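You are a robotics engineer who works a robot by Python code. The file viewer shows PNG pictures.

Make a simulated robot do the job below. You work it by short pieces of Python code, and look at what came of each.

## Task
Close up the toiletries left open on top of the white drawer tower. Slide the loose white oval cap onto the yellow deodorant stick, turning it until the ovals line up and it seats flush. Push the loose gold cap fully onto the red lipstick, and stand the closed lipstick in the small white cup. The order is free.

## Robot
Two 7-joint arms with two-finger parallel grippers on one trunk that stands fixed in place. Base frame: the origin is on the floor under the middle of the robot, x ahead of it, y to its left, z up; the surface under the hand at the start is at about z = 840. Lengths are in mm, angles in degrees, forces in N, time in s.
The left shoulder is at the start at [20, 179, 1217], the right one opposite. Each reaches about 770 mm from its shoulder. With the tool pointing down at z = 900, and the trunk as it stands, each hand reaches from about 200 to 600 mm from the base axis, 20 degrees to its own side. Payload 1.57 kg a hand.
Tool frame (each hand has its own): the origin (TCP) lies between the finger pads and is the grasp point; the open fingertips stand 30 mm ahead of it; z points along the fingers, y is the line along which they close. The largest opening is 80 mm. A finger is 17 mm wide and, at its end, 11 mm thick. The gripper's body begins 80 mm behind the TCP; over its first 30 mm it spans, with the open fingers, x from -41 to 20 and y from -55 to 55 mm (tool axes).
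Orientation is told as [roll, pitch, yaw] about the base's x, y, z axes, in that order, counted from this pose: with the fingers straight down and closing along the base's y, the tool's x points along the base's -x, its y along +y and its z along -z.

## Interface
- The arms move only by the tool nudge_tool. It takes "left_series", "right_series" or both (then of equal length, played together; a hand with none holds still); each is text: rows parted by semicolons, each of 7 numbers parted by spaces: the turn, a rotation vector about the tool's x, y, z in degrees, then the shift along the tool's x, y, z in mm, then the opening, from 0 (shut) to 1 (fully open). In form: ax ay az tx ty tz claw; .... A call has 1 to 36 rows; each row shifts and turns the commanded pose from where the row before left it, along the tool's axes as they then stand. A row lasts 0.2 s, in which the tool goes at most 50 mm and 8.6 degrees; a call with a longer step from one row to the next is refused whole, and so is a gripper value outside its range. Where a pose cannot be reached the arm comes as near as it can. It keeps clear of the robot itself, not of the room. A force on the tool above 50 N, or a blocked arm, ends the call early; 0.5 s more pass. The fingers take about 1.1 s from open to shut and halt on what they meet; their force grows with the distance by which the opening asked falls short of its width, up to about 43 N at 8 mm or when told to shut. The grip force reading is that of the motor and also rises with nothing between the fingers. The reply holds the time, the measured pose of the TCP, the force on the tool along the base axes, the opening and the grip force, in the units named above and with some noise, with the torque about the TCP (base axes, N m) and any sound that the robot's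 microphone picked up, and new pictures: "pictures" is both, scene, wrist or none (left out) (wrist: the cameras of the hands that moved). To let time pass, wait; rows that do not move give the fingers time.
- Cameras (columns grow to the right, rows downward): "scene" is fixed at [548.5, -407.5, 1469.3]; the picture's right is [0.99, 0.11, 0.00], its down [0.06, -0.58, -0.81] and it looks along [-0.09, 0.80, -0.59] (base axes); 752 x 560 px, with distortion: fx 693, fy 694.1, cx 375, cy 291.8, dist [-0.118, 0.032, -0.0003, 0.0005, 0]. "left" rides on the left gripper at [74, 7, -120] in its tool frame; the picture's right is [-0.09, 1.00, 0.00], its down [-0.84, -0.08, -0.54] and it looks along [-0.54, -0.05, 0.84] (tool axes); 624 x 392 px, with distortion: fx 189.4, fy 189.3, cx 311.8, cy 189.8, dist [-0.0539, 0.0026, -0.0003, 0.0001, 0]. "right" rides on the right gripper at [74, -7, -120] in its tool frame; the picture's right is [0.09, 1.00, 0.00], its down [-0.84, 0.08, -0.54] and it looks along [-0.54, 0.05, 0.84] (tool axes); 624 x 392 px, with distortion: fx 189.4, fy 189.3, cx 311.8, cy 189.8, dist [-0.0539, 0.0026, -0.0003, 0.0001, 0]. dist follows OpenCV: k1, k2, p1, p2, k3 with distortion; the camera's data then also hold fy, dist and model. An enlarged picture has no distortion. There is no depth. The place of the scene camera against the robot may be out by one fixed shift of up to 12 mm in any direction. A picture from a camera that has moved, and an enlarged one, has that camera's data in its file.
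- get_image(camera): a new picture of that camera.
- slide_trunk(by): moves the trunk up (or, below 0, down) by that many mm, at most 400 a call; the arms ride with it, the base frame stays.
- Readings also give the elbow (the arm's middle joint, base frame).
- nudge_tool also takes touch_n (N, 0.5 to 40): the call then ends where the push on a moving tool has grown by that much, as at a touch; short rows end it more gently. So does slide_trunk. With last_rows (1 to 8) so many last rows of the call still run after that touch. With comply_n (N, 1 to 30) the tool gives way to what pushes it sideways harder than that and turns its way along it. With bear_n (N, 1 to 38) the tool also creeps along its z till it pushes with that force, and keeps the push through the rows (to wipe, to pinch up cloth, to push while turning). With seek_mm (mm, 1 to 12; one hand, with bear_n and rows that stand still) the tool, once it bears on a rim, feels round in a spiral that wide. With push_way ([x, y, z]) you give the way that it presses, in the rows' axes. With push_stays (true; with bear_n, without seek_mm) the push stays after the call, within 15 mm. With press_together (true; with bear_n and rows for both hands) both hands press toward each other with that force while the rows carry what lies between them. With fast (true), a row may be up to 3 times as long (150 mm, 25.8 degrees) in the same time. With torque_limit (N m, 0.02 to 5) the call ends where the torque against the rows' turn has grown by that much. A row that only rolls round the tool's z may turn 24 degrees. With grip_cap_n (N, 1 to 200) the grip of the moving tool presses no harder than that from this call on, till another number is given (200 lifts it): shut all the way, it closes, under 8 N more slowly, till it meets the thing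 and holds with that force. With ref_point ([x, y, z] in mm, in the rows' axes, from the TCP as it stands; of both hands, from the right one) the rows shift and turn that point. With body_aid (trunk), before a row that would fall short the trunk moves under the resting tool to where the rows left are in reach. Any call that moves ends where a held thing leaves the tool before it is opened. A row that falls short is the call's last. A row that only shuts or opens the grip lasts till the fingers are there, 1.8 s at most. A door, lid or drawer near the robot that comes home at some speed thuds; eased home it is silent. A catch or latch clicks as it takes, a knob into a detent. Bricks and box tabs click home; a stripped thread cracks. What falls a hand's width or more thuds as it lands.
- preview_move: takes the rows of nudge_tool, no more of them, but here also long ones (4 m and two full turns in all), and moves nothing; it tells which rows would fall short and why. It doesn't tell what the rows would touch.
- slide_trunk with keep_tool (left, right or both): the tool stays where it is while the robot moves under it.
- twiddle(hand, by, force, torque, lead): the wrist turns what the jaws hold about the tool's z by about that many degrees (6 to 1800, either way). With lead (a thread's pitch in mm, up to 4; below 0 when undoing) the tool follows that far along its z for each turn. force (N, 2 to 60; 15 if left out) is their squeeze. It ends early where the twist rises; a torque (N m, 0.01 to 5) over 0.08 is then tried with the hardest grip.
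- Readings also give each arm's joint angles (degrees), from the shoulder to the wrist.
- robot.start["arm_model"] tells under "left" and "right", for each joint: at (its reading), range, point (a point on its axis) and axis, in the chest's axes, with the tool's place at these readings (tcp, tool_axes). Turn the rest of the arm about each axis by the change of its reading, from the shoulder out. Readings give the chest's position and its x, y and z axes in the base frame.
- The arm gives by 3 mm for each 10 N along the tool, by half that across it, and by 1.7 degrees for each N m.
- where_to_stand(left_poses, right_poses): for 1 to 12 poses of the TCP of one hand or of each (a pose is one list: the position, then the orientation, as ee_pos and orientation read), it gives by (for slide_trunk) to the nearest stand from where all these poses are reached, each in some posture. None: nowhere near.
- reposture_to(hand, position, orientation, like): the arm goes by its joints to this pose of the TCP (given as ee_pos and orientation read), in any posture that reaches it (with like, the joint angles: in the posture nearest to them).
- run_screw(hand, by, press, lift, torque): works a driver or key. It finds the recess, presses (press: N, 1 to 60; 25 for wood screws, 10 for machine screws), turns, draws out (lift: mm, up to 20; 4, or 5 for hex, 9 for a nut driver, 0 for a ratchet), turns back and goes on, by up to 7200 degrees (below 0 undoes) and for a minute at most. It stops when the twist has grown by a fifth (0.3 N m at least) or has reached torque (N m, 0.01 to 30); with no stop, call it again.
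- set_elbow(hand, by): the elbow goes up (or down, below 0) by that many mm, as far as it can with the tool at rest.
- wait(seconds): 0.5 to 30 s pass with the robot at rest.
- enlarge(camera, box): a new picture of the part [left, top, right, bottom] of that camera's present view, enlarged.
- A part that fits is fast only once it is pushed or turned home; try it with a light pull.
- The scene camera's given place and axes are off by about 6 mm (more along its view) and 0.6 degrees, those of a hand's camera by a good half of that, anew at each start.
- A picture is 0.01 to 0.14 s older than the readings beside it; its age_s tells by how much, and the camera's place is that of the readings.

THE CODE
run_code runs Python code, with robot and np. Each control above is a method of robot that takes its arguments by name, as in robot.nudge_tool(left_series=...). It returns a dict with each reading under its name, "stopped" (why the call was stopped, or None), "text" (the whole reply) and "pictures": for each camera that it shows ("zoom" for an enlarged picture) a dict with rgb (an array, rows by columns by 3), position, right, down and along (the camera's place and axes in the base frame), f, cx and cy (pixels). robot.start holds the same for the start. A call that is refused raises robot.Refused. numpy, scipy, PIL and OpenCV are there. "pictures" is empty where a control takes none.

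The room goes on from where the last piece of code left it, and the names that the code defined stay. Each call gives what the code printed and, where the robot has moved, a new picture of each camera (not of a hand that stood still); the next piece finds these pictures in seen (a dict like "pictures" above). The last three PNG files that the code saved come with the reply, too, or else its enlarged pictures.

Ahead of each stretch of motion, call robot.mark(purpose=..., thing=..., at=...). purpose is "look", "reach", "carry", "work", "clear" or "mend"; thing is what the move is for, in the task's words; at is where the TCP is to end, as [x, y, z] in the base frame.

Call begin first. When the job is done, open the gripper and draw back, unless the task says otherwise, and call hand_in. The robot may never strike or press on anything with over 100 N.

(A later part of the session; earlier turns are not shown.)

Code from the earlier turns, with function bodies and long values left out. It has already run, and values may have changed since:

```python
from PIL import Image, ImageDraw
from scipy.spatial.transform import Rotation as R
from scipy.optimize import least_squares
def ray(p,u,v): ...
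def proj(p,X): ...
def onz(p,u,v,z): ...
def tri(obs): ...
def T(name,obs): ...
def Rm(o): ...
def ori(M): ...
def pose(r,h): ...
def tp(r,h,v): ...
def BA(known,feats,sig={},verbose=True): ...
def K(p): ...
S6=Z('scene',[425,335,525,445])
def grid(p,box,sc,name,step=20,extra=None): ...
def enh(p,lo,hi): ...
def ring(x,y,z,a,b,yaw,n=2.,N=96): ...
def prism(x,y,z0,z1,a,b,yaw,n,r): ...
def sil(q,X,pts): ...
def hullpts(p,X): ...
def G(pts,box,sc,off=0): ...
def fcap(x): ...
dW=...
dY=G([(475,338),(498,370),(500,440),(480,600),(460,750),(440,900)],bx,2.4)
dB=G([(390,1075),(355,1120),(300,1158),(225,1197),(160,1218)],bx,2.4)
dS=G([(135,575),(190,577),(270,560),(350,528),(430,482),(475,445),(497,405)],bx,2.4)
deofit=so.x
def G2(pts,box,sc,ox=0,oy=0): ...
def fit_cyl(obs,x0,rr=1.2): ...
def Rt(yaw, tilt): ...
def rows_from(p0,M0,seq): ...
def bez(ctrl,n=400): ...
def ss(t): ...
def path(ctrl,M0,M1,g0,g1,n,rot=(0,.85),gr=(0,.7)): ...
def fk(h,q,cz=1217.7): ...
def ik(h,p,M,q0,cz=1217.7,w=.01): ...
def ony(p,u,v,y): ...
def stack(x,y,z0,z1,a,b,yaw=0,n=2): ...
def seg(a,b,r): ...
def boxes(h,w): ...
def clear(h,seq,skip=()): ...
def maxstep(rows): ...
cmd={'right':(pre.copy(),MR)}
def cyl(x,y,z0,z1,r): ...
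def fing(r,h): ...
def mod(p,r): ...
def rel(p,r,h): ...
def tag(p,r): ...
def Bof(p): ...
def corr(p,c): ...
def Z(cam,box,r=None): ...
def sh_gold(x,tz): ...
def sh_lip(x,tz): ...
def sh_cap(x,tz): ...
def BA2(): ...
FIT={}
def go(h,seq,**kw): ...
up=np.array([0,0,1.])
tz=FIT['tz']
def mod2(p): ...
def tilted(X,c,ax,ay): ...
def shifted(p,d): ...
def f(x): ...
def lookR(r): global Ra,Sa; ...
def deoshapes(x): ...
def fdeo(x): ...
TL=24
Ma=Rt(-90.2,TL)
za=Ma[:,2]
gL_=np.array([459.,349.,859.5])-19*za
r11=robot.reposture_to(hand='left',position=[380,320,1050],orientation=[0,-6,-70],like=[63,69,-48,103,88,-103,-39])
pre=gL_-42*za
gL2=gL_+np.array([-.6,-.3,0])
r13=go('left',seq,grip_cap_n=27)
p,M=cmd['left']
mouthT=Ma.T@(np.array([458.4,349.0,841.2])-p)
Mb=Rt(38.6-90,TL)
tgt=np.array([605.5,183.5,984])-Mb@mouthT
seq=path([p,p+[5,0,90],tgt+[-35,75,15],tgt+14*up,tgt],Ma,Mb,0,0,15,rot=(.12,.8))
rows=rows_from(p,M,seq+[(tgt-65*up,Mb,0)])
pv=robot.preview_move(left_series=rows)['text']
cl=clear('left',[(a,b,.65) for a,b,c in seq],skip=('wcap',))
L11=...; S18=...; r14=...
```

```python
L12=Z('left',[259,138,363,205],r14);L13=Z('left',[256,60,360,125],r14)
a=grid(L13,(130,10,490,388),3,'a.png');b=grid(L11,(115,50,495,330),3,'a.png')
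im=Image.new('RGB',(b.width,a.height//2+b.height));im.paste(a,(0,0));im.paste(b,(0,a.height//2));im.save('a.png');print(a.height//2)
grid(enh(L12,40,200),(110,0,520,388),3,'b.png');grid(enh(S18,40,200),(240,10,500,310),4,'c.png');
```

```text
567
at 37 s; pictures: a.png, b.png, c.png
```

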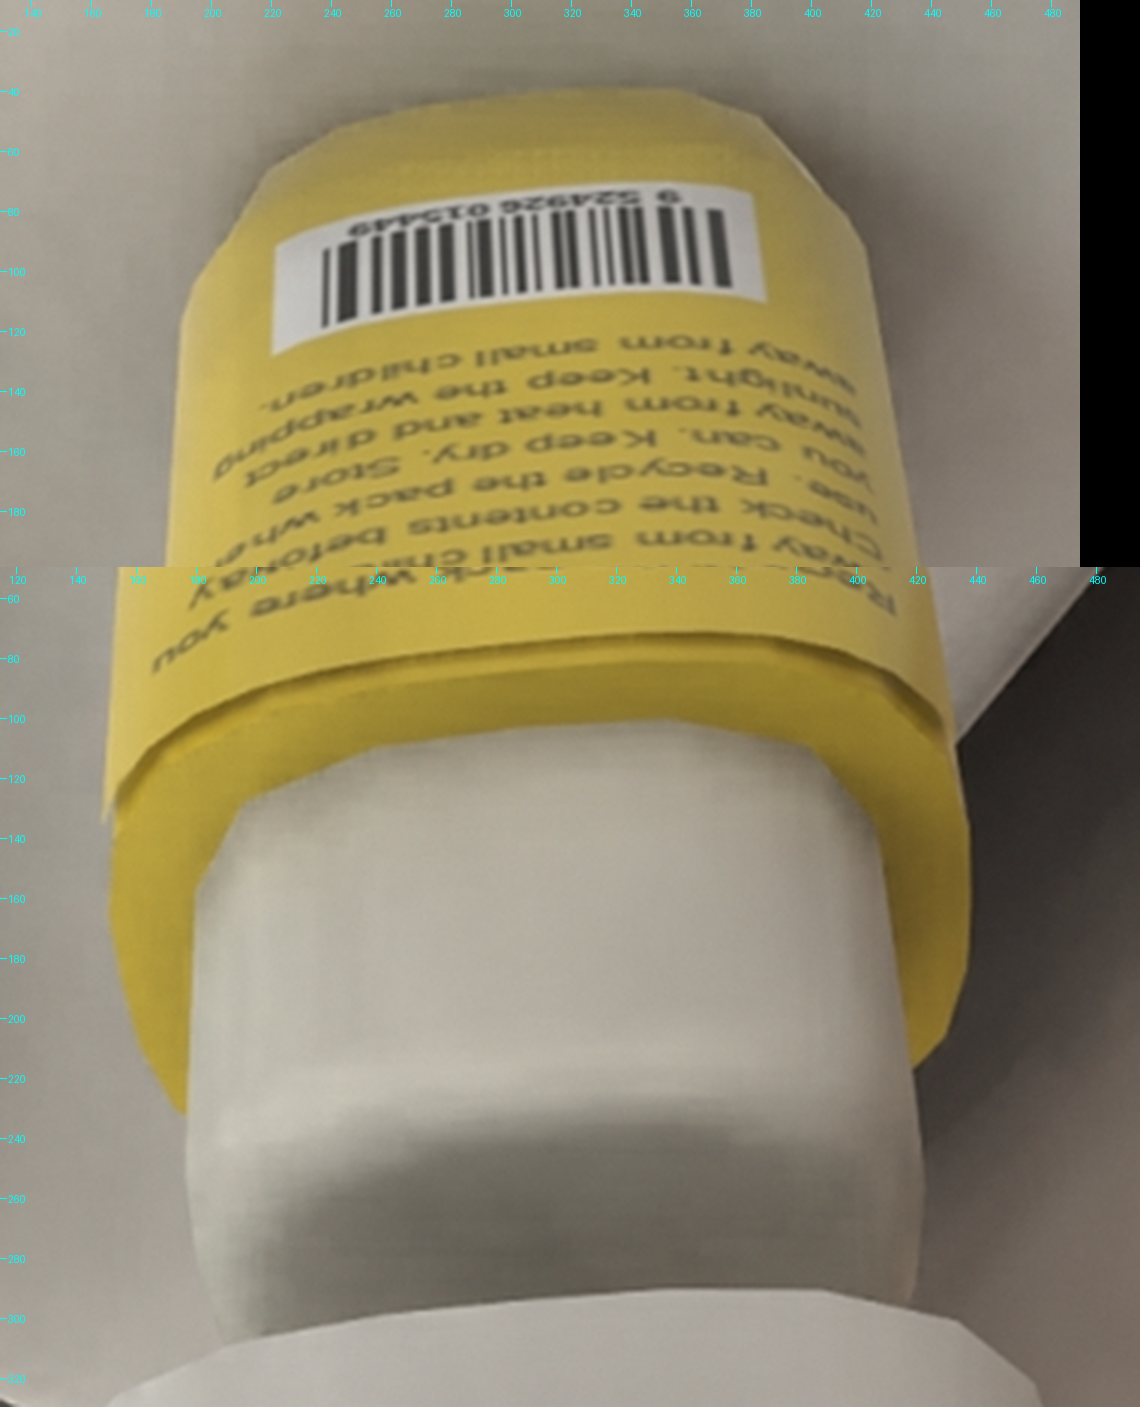

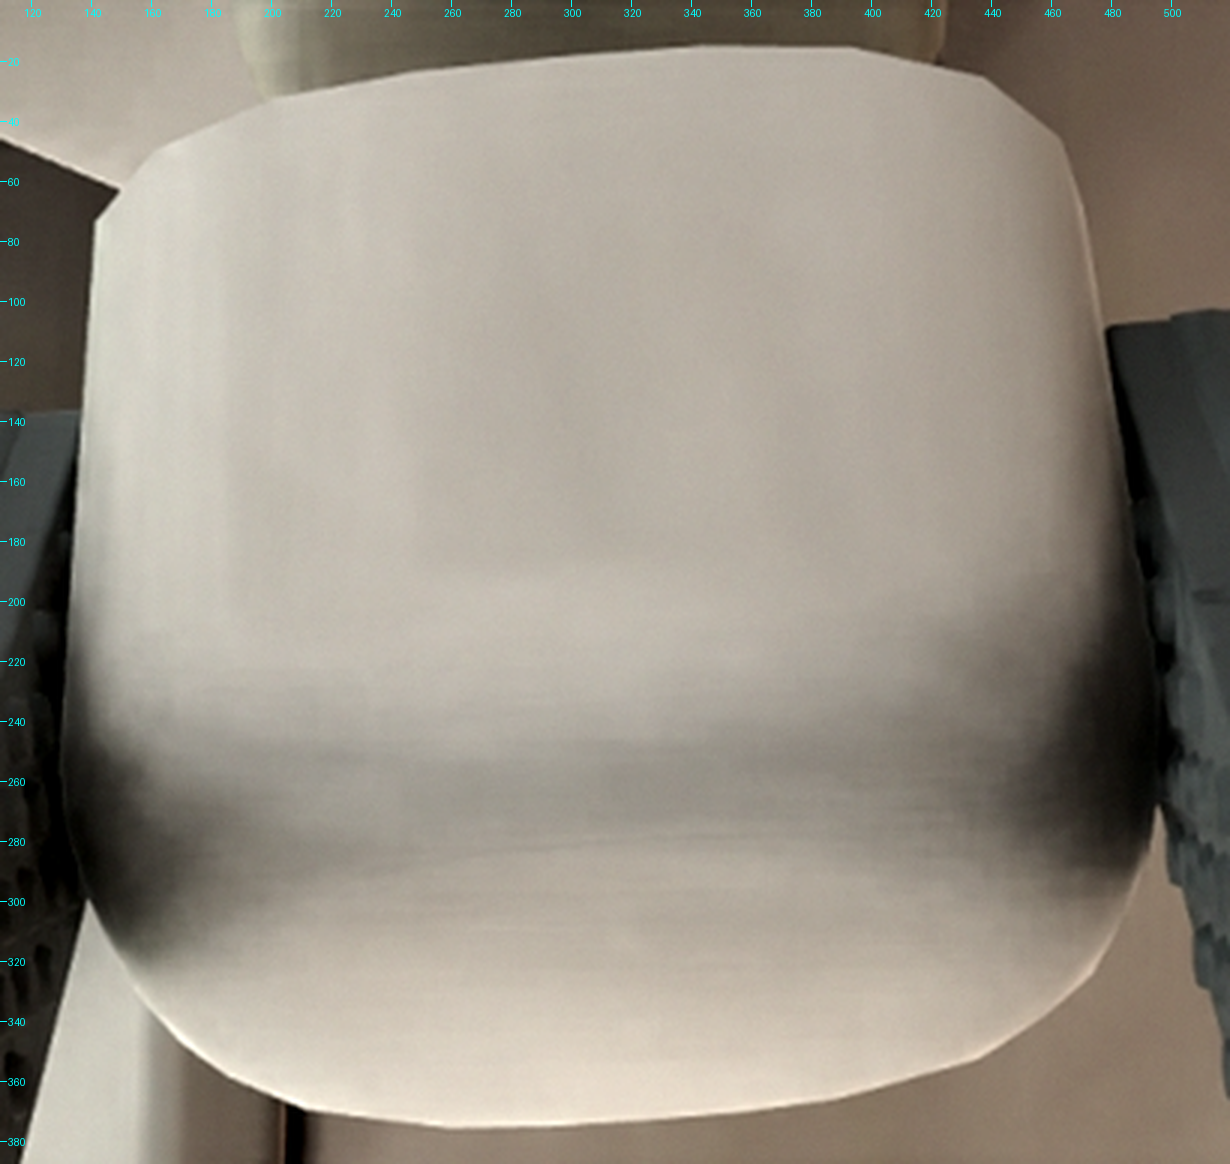

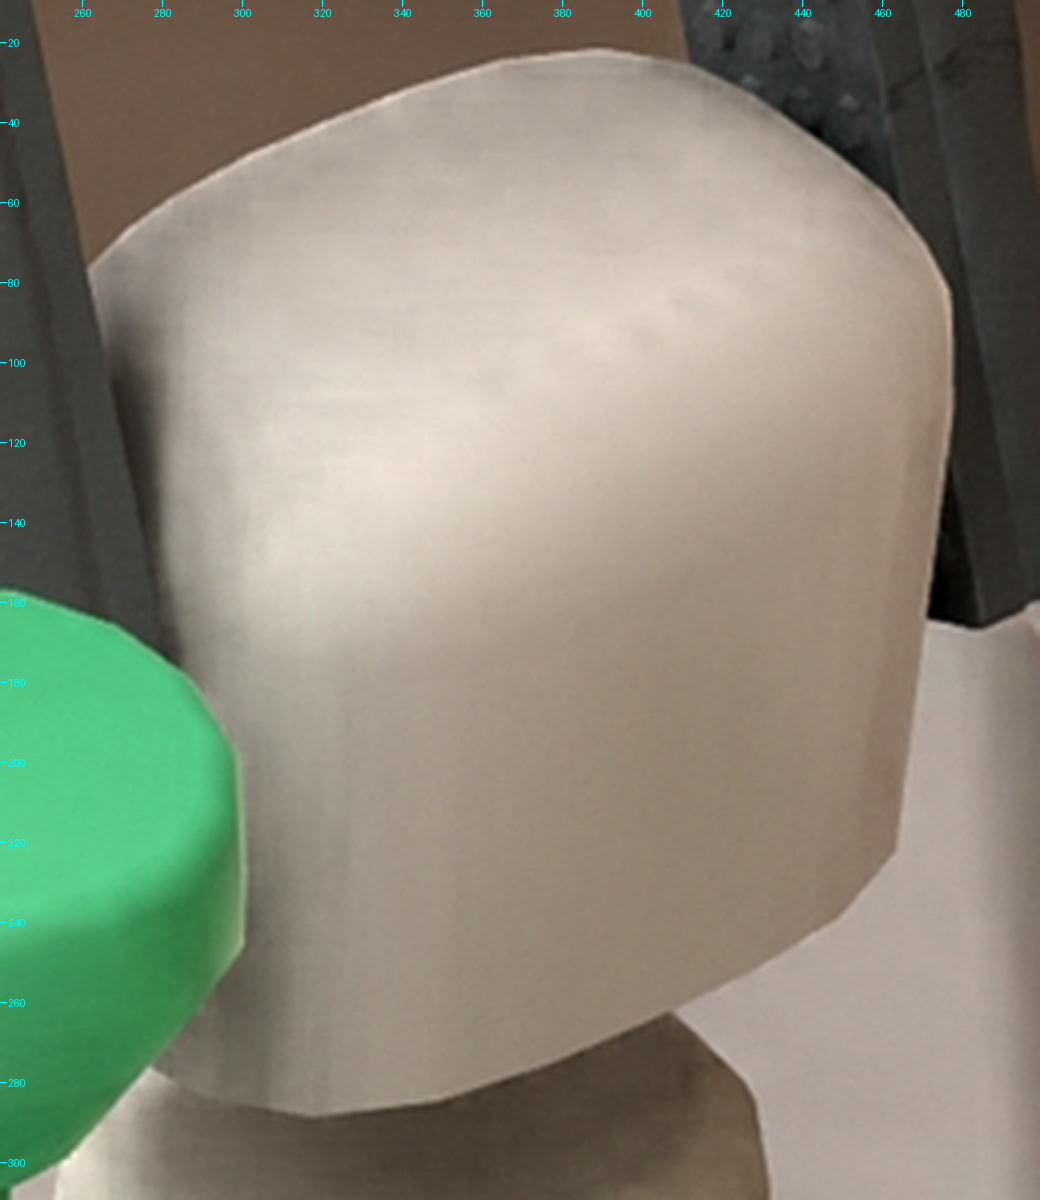

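```python
bL=G2([(272,166),(340,127),(440,103),(560,89),(675,90),(758,117)],(130,10),3)
o=((115,50),3,0,567)
wL=G2([(195,895),(243,803),(375,748),(520,729),(675,720),(812,750),(877,830),(900,980),(924,1190),(915,1290),(222,1340),(196,1260),(186,1170),(190,1020)],*o)
sL=G2([(185,1112),(143,1050),(117,970),(108,905),(115,830),(165,768),(260,712),(400,682),(560,665),(740,659),(870,690),(945,755),(970,840),(968,960),(946,1037),(918,1066)],*o)
cL2=G2([(95,222),(155,152),(272,99),(410,72),(560,56),(710,45),(855,47),(985,77),(1060,140),(1085,215),(1105,340),(1130,520),(1157,720),(1150,840),(1092,972),(978,1058),(835,1100),(650,1120),(455,1128),(310,1110),(230,1077),(150,1010),(88,902),(62,770),(70,600),(82,410)],(110,0),3)
cS2=G2([(92,265),(165,203),(280,142),(400,92),(505,59),(600,49),(700,68),(800,125),(890,197),(948,285),(953,400),(930,610),(897,850),(840,917),(750,972),(670,1012),(560,1060),(440,1101),(320,1116),(205,1097),(155,1070)],(240,10),4)
def capX(c,A,B,n):
    return tilted(prism(c[0],c[1],c[2],c[2]+c[6],A,B,c[3],n,c[7]),c[:3],c[4],c[5])
def fj(x):
    d=x[:12];c=x[12:20];sh=x[20:23]
    X,Y,B,S=deoshapes(d);q=K(S6);Cx=capX(c,d[9],d[10],d[11])
    return np.concatenate([sil(q,X,dW),sil(q,Y,dY[:2]),sil(q,Y,dY[2:])-.5,sil(q,B,dB),sil(q,S,dS),sil(shifted(L11,sh),X,wL),sil(shifted(L11,sh),S,sL),sil(shifted(L13,sh),B,bL),sil(shifted(L12,sh),Cx,cL2),sil(K(S18),Cx,cS2),.08*sh])
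so=least_squares(fj,[*deofit,26,18,2.9,605,184,984,38.6,0,0,45,13,0,0,0]);J=so.x
sd=np.sqrt(np.diag(np.linalg.inv(so.jac.T@so.jac)))*np.std(so.fun)
print('deo',J[:12].round(2).tolist());print('cap',J[12:20].round(2).tolist());print('shift',J[20:],np.std(so.fun));print(sd.round(2).tolist())
```

```text
deo [606.2, 183.06, 932.74, 966.38, 20.97, 15.04, 38.15, 9.41, 1.67, 26.22, 18.59, 2.86]
cap [605.46, 182.8, 984.44, 38.86, -0.29, -0.5, 44.77, 14.56]
shift [0.2 0.2 3. ] 0.18390197841252098
[0.07, 0.33, 0.3, 0.79, 0.09, 0.1, 0.28, 1.17, 0.16, 0.08, 0.1, 0.03, 0.14, 0.38, 0.27, 0.4, 0.47, 0.35, 0.43, 0.67, 0.16, 0.44, 0.3]
at 37 s; pictures: none, as the robot has not moved
```

```python
p,M=cmd['left'];m0=p+M@mouthT
Mb2=R.from_rotvec(np.radians([.15,.25,-.6])).as_matrix()@Mb
p1=m0+np.array([.7,.25,0])-Mb2@mouthT
seq=path([p,p1-6*up,p1-14*up,p1-40*up],M,Mb2,0,0,9,rot=(0,.35))
r15=go('left',seq,touch_n=3)
def lookL(r):
    global La,Sb
    La=Z('left',[259,115,363,180],r);Sb=Z('scene',[425,315,535,410])
    X,Y,B,S=deoshapes(J[:12])
    grid(La,(110,0,520,388),2.6,'a.png');grid(Sb,(230,30,530,440),2.6,'b.png',extra=[(S,'blue')])
lookL(r15)
```

```text
stopped: None | t 39.4 | aim [601.8 189.5 979.7] | at [602.8, 189.6, 979.3] [-0.1, -24.0, -51.9] | F [-1.2, -0.1, -1.1] [-0.03, 0.0, 0.03] | open 51.3 24.3
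at 39 s; pictures: scene, left, a.png, b.png
```

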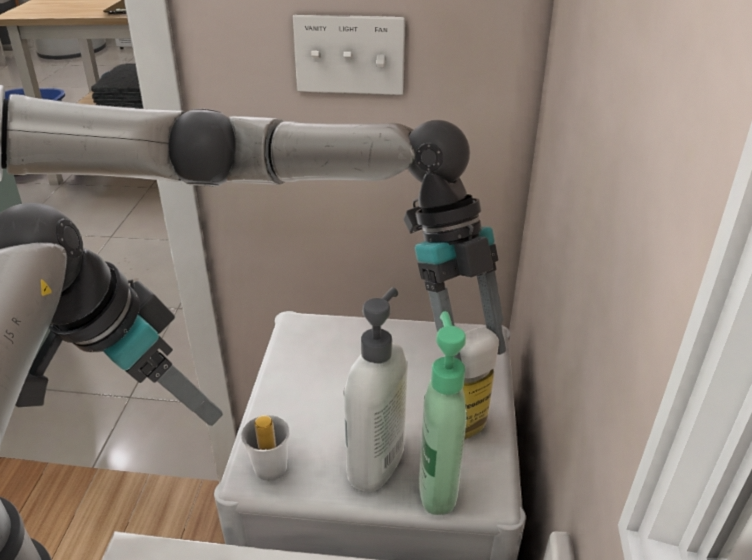

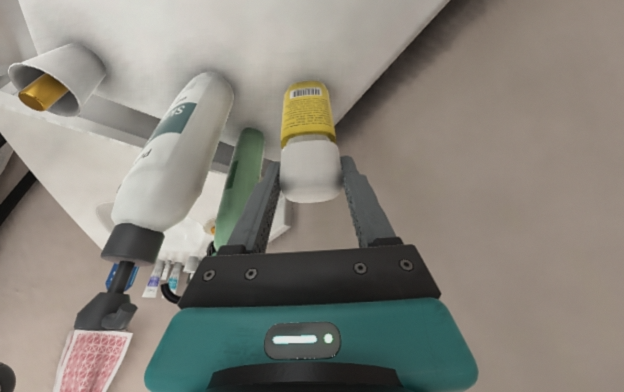

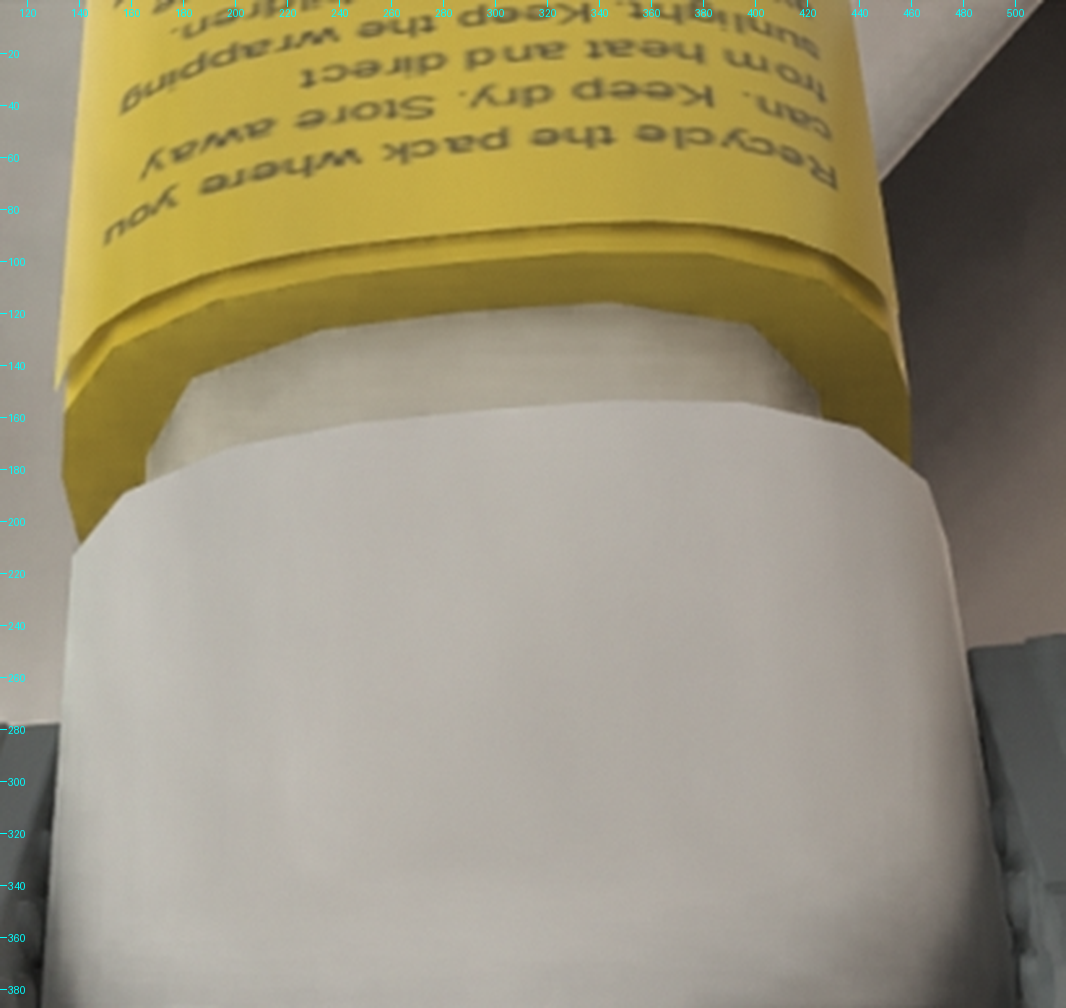

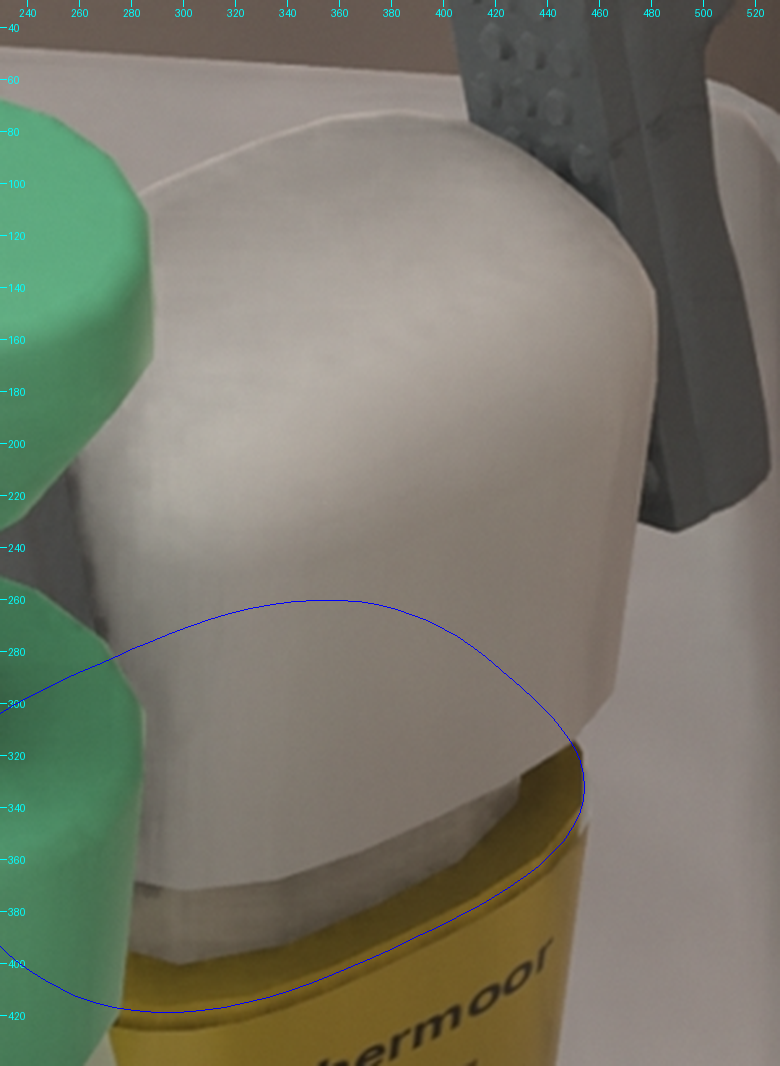

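```python
cS3=G2([(145,192),(240,150),(325,120),(395,110),(470,122),(550,168),(615,222),(655,290),(657,370),(637,530),(614,690),(565,748),(490,790),(380,843),(280,880),(185,890),(137,882)],(230,30),2.6)
cL3=G2([(73,556),(124,493),(230,448),(350,425),(480,410),(610,401),(745,403),(860,428),(927,482),(948,545),(970,670),(995,830),(1015,970),(43,990),(52,850),(62,700)],(110,0),2.6)
sL3=G2([(78,537),(62,475),(66,412),(114,349),(210,302),(330,278),(460,263),(590,252),(715,254),(825,277),(888,328),(909,395),(912,455)],(110,0),2.6)
wL3=G2([(146,457),(193,379),(322,330),(470,312),(615,302),(752,326),(818,397)],(110,0),2.6)
def f(x):
    X,Y,B,S=deoshapes(J[:12]);Cx=capX(np.r_[x[:6],J[18:20]],*J[9:12]);q=shifted(La,x[6:9])
    return np.r_[sil(q,X,wL3),sil(q,S,sL3),sil(q,Cx,cL3),sil(K(Sb),Cx,cS3),.08*x[6:9]]
so=least_squares(f,[607,183,944,38,0,0,0,0,3]);print(so.x.round(2).tolist(),np.std(so.fun),J[[0,1,2,6]]);c3=so.x
```

```text
[607.24, 183.49, 944.48, 38.16, 0.01, 0.36, -0.7, 0.67, 2.55] 0.16908837585896144 [606.2 183.1 932.7  38.2]
at 39 s; pictures: none, as the robot has not moved
```

```python
p,M=cmd['left'];dl=np.array([-1.0,-.4,0])
robot.mark(purpose='work',thing='white oval cap',at=(p+dl-12*up).tolist())
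seq=[(p+dl*min(1,(i+1)/2)-z*up,M,0) for i,z in enumerate([2,4,6,8,10,11.5,13,14.5,16])]
r16=go('left',seq,touch_n=5)
lookL(r16)
```

```text
stopped: stopped in row 9 (left hand): the force on the tool changed by as much as was asked; the commanded pose now lies on the row's line, as far along as the tool got | t 41.7 | aim [600.8 189.1 963.7] | at [600.6, 188.8, 968.2] [0.0, -24.0, -51.9] | F [-0.9, -0.7, 1.2] [0.02, 0.0, 0.04] | open 51.3 24.2
    ["stopped in row 9 (left hand): the force on the tool changed by as much as was asked; the commanded pose now lies on the row's line, as far along as the tool got"]
at 42 s; pictures: scene, left, a.png, b.png
```

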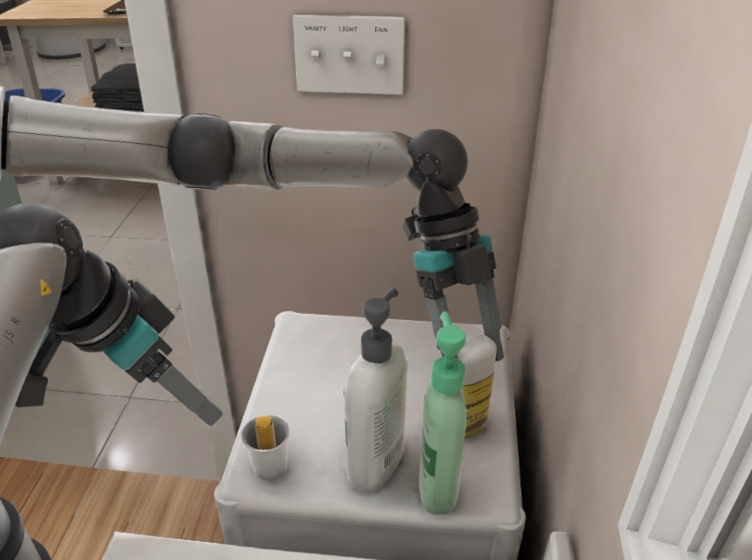

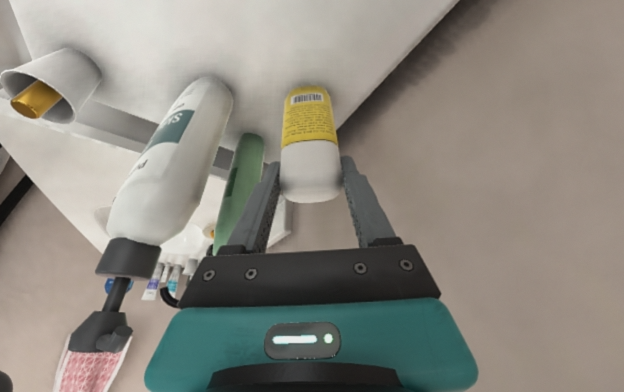

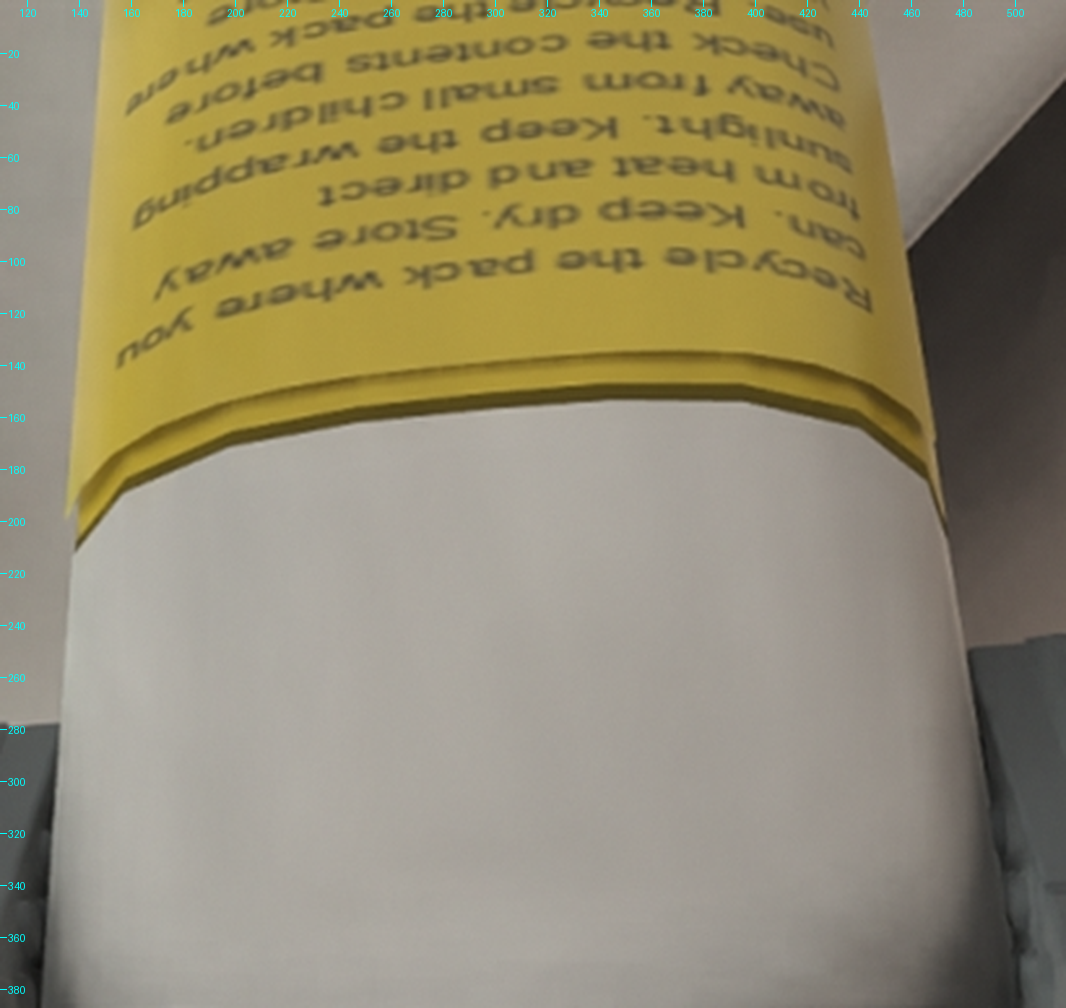

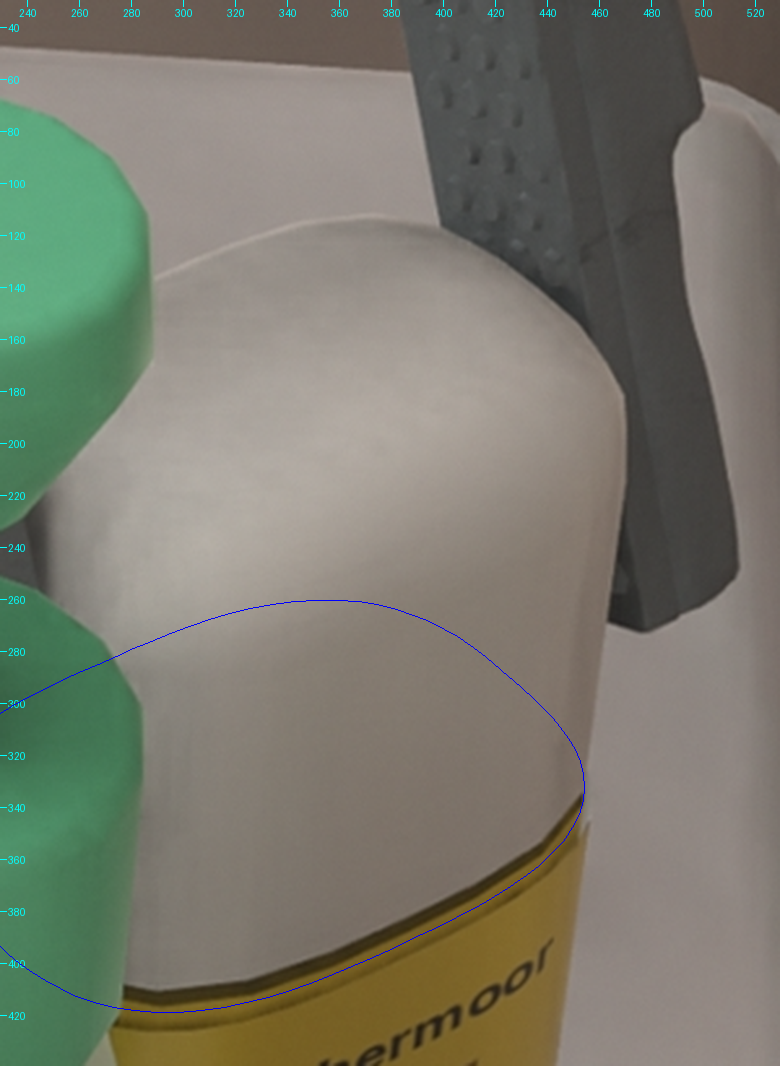

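```python
M=cmd['left'][1];cmd['left']=(np.array(r16['left_ee_pos'],float),M);p=cmd['left'][0];pseat=p.copy()
seq=[(p-z*up,M,0) for z in [1.5,3,4.3,5.6,6.8,8,9,9,9]]
r17=go('left',seq,touch_n=25)
lookL(r17)
```

```text
stopped: None | t 43.7 | aim [600.6 188.8 959.2] | at [602.0, 188.6, 968.2] [0.2, -23.8, -51.8] | F [-0.8, 1.7, 12.9] [0.07, 0.06, 0.01] | open 51.3 24.0
    ['heard: snap']
at 44 s; pictures: scene, a.png, b.png
```

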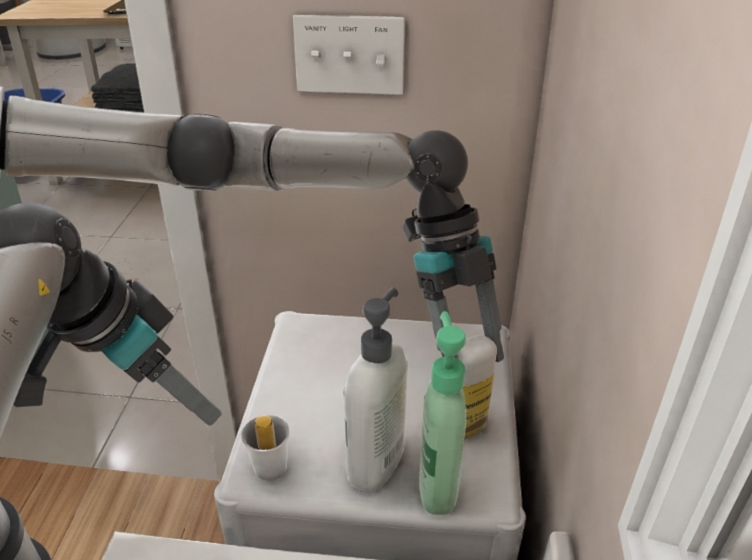

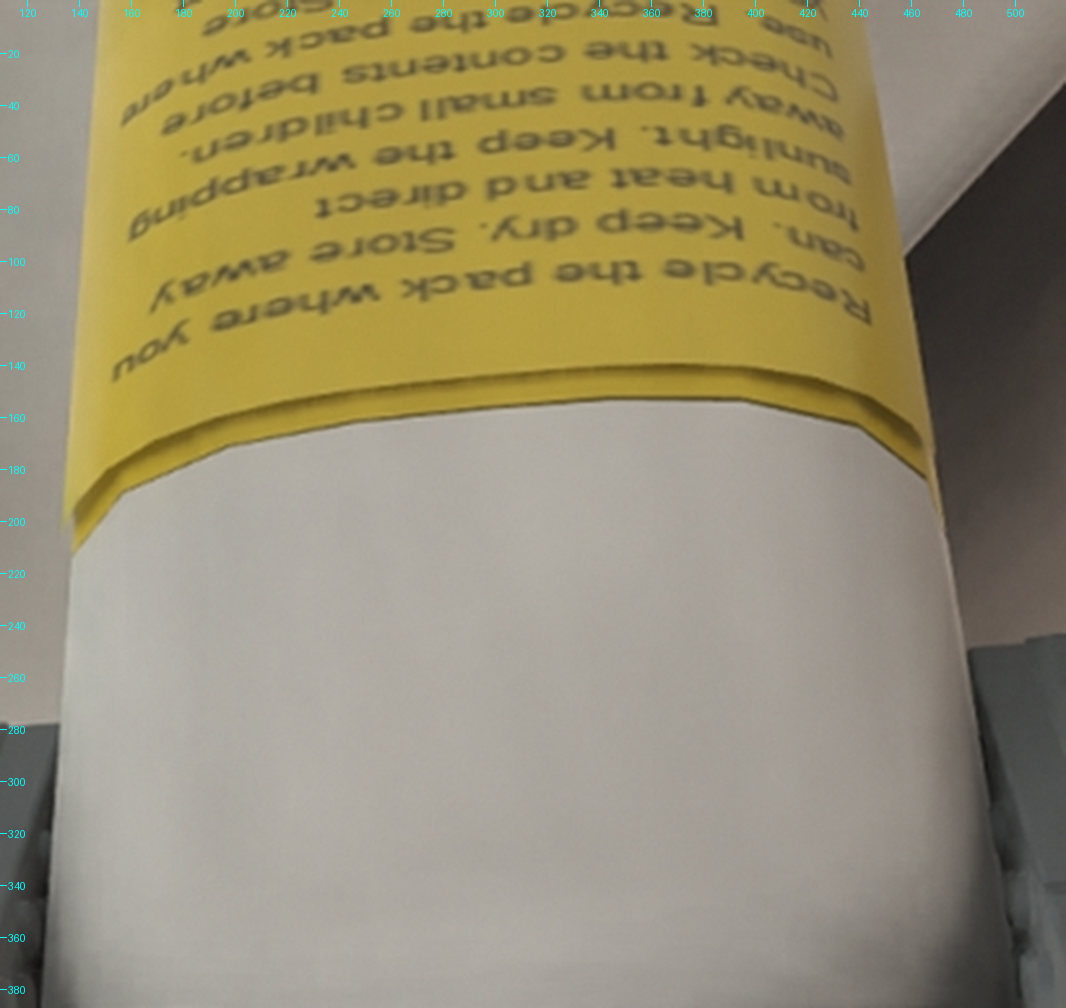

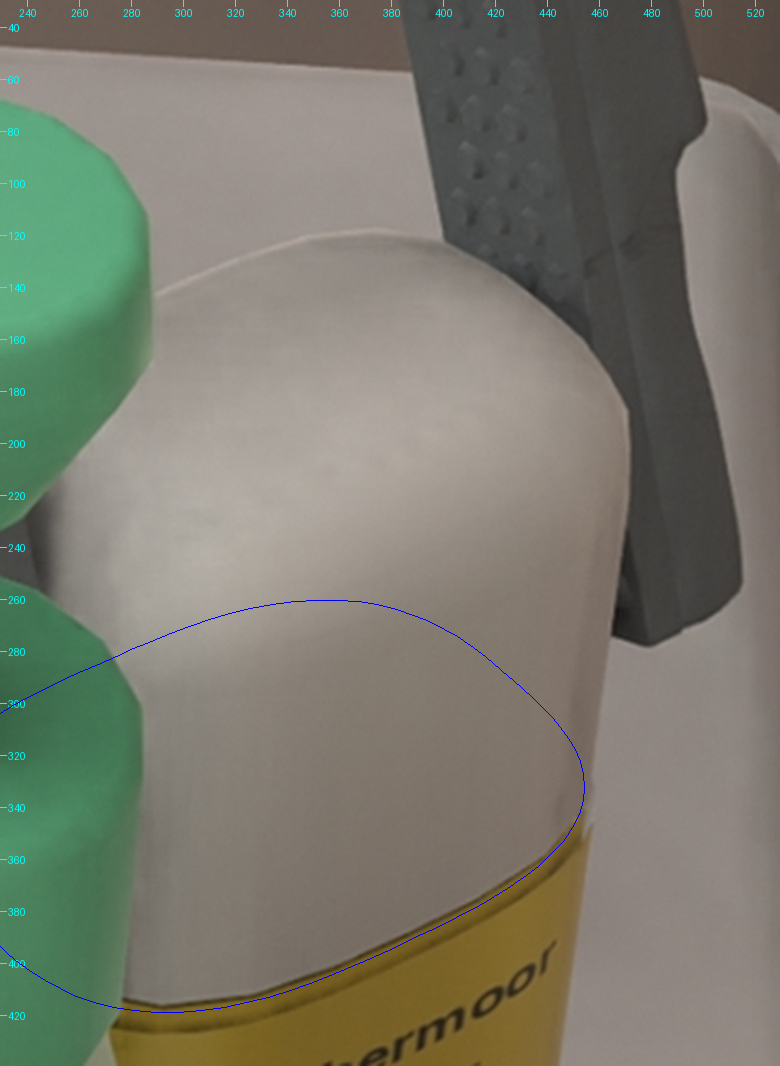

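```python
p,M=cmd['left']
r18=go('left',path([p,pseat+5*up],M,M,0,0,4))
lookL(r18)
```

```text
stopped: None | t 45.0 | aim [600.6 188.8 973.2] | at [600.1, 188.7, 972.2] [-0.1, -23.6, -51.8] | F [-0.4, -0.1, -1.3] [0.02, -0.03, 0.04] | open 51.3 24.3
at 45 s; pictures: scene, left, a.png, b.png
```

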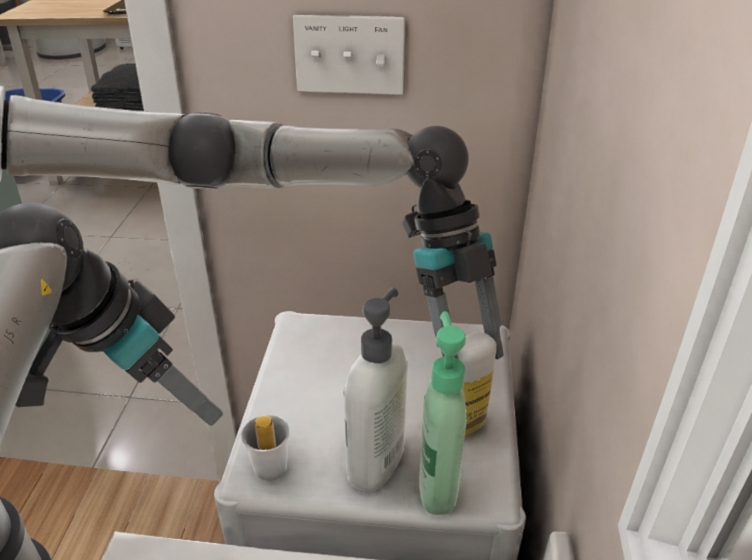

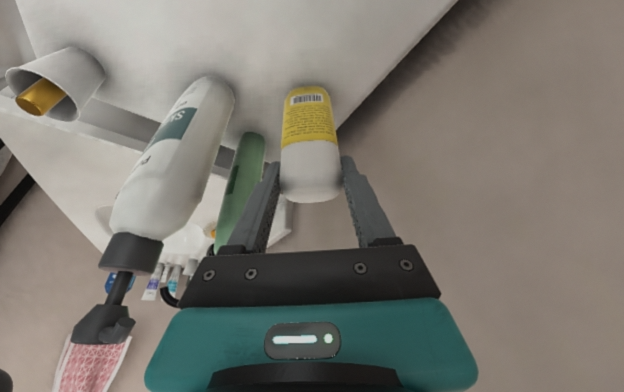

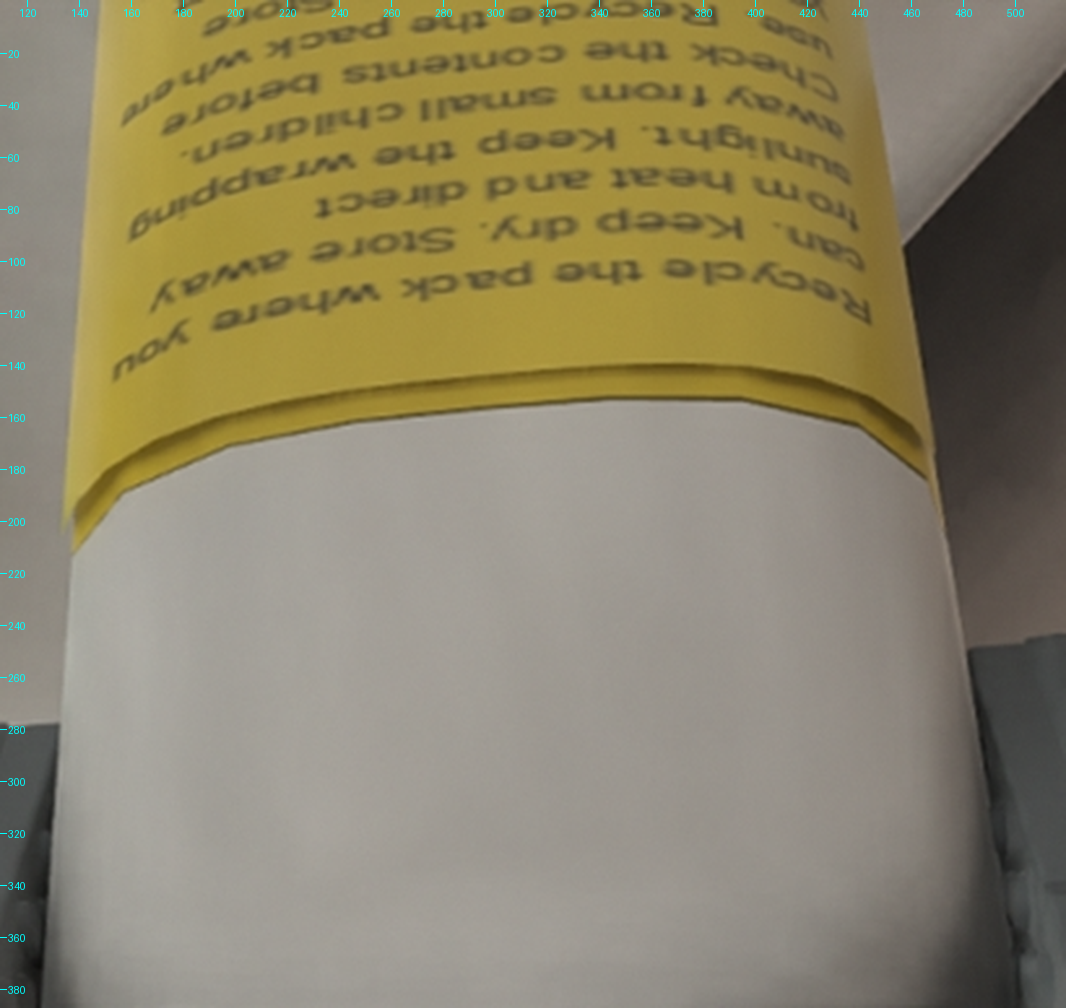

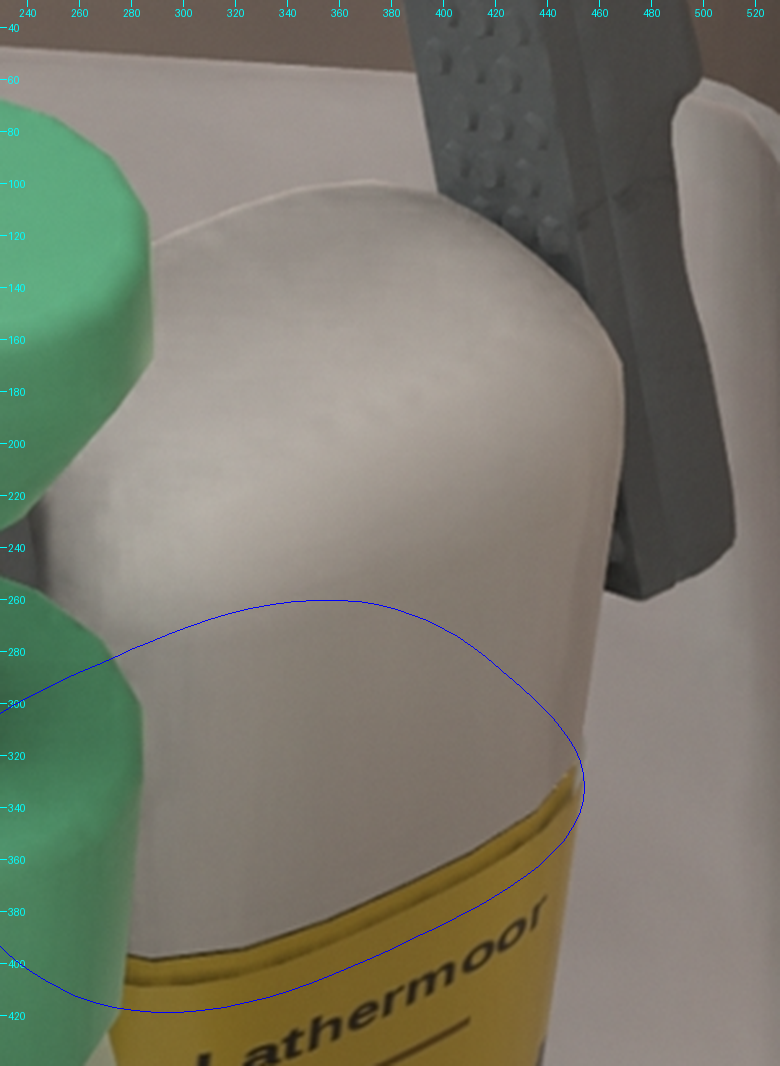

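```python
p,M=cmd['left']
robot.mark(purpose='carry',thing='yellow deodorant stick',at=pseat.tolist())
r19=go('left',[(p-z*up,M,0) for z in [1.5,3.2,4.6,5.7,6.3,6.3,6.3]])
```

```text
stopped: None | t 46.5 | aim [600.6 188.8 966.9] | at [601.4, 188.1, 967.7] [0.0, -23.7, -51.8] | F [0.1, 0.6, 0.6] [0.04, 0.02, -0.01] | open 51.3 24.8
at 47 s; pictures: scene, left
```

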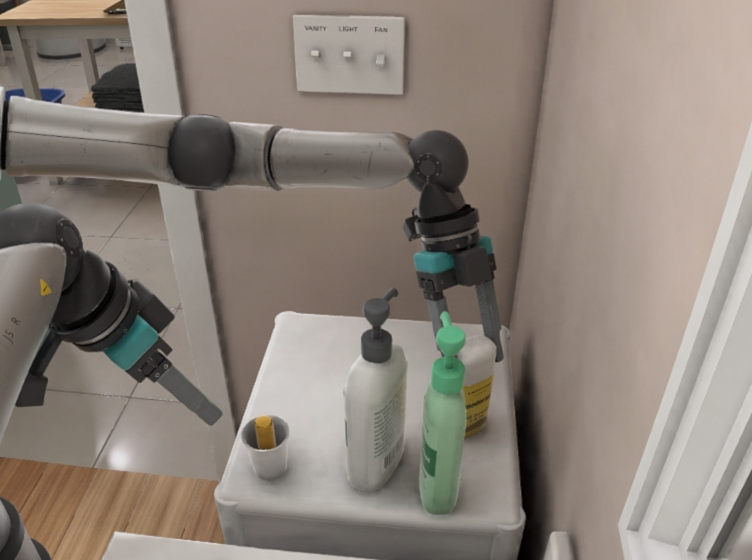

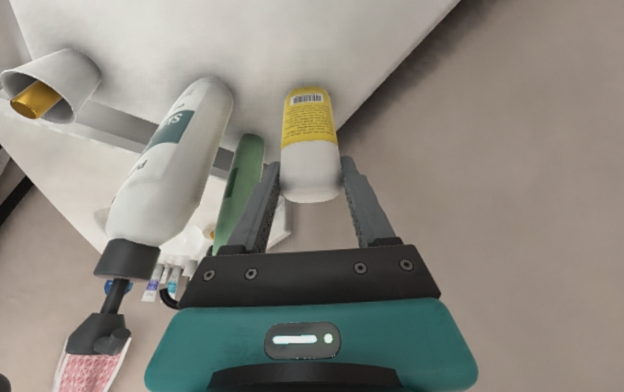

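```python
p,M=cmd['left'];end=np.array([500,310,1060.]);g=66/80
seq=[(p,M,g)]+path([p,p-55*M[:,2],[545,260,1050],end],M,M,g,1,9,gr=(.5,1))
pv=robot.preview_move(left_series=rows_from(p,M,seq))['text'];cl=clear('left',seq,skip=('wcap','deo'));print(pv,cl)
if pv.startswith('every') and min(v[0] for v in cl.values())>18:
    robot.mark(purpose='clear',thing='yellow deodorant stick',at=end.tolist())
    r20=go('left',seq)
    Z('scene',[220,280,540,520]);Z('scene',[425,325,535,445]);Z('left',[260,130,364,215],r20)
```

```text
every row is in reach {'lotion': (30.6, 0, 0), 'green': (29.6, 0, 0), 'cup': (177.8, 0, 7)}
stopped: None | t 49.1 | aim [ 500.  310. 1060.] | at [502.0, 309.9, 1061.0] [0.0, -23.8, -52.0] | F [0.7, 0.4, -0.3] [0.0, -0.04, -0.02] | open 79.5 0.0
at 49 s; pictures: scene, left, 117_zoom.png, 118_zoom.png, 119_zoom.png
```

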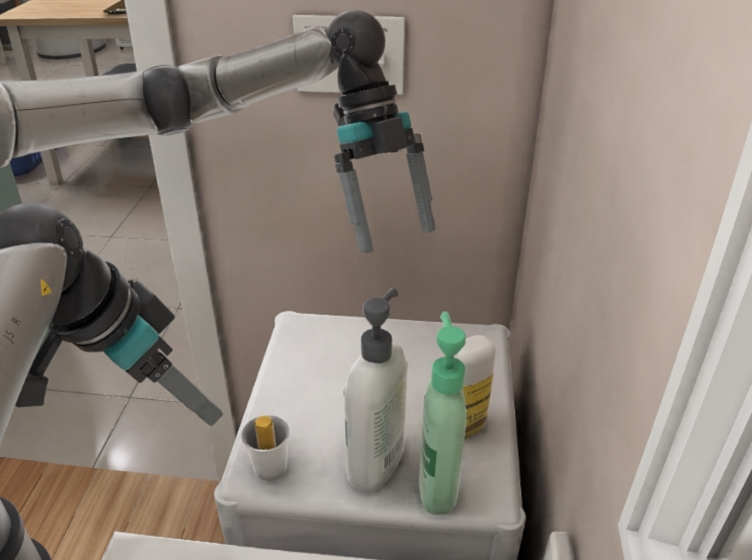

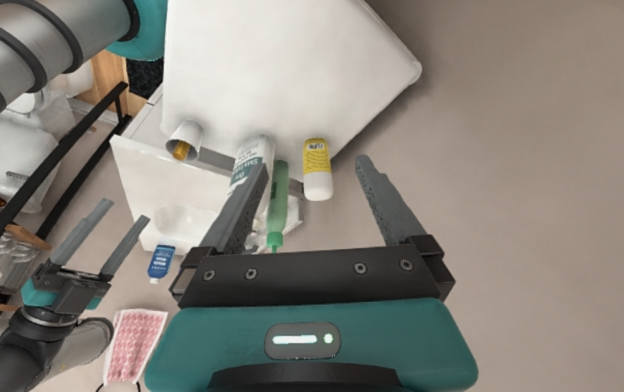

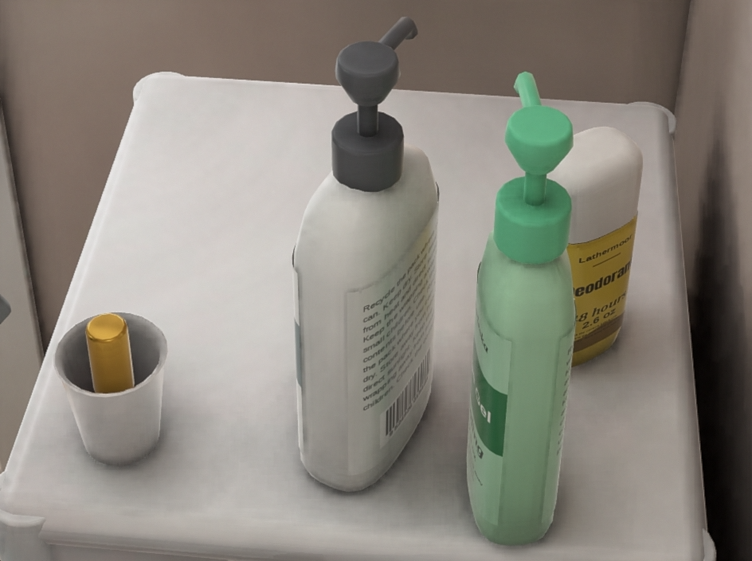

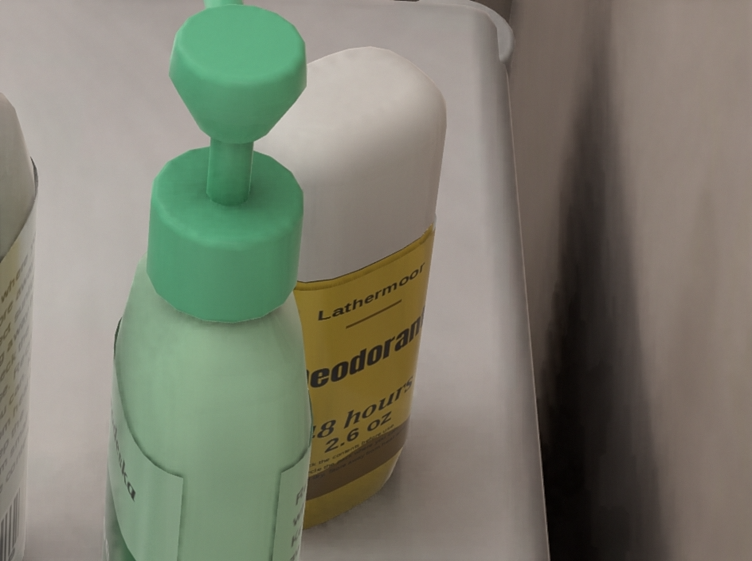

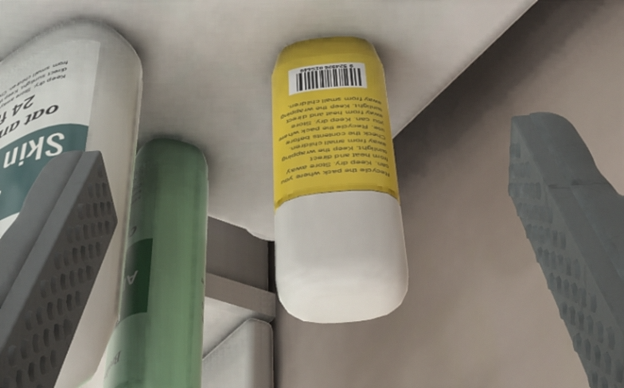

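Request:
hand_in()

```text
Handed in.
```

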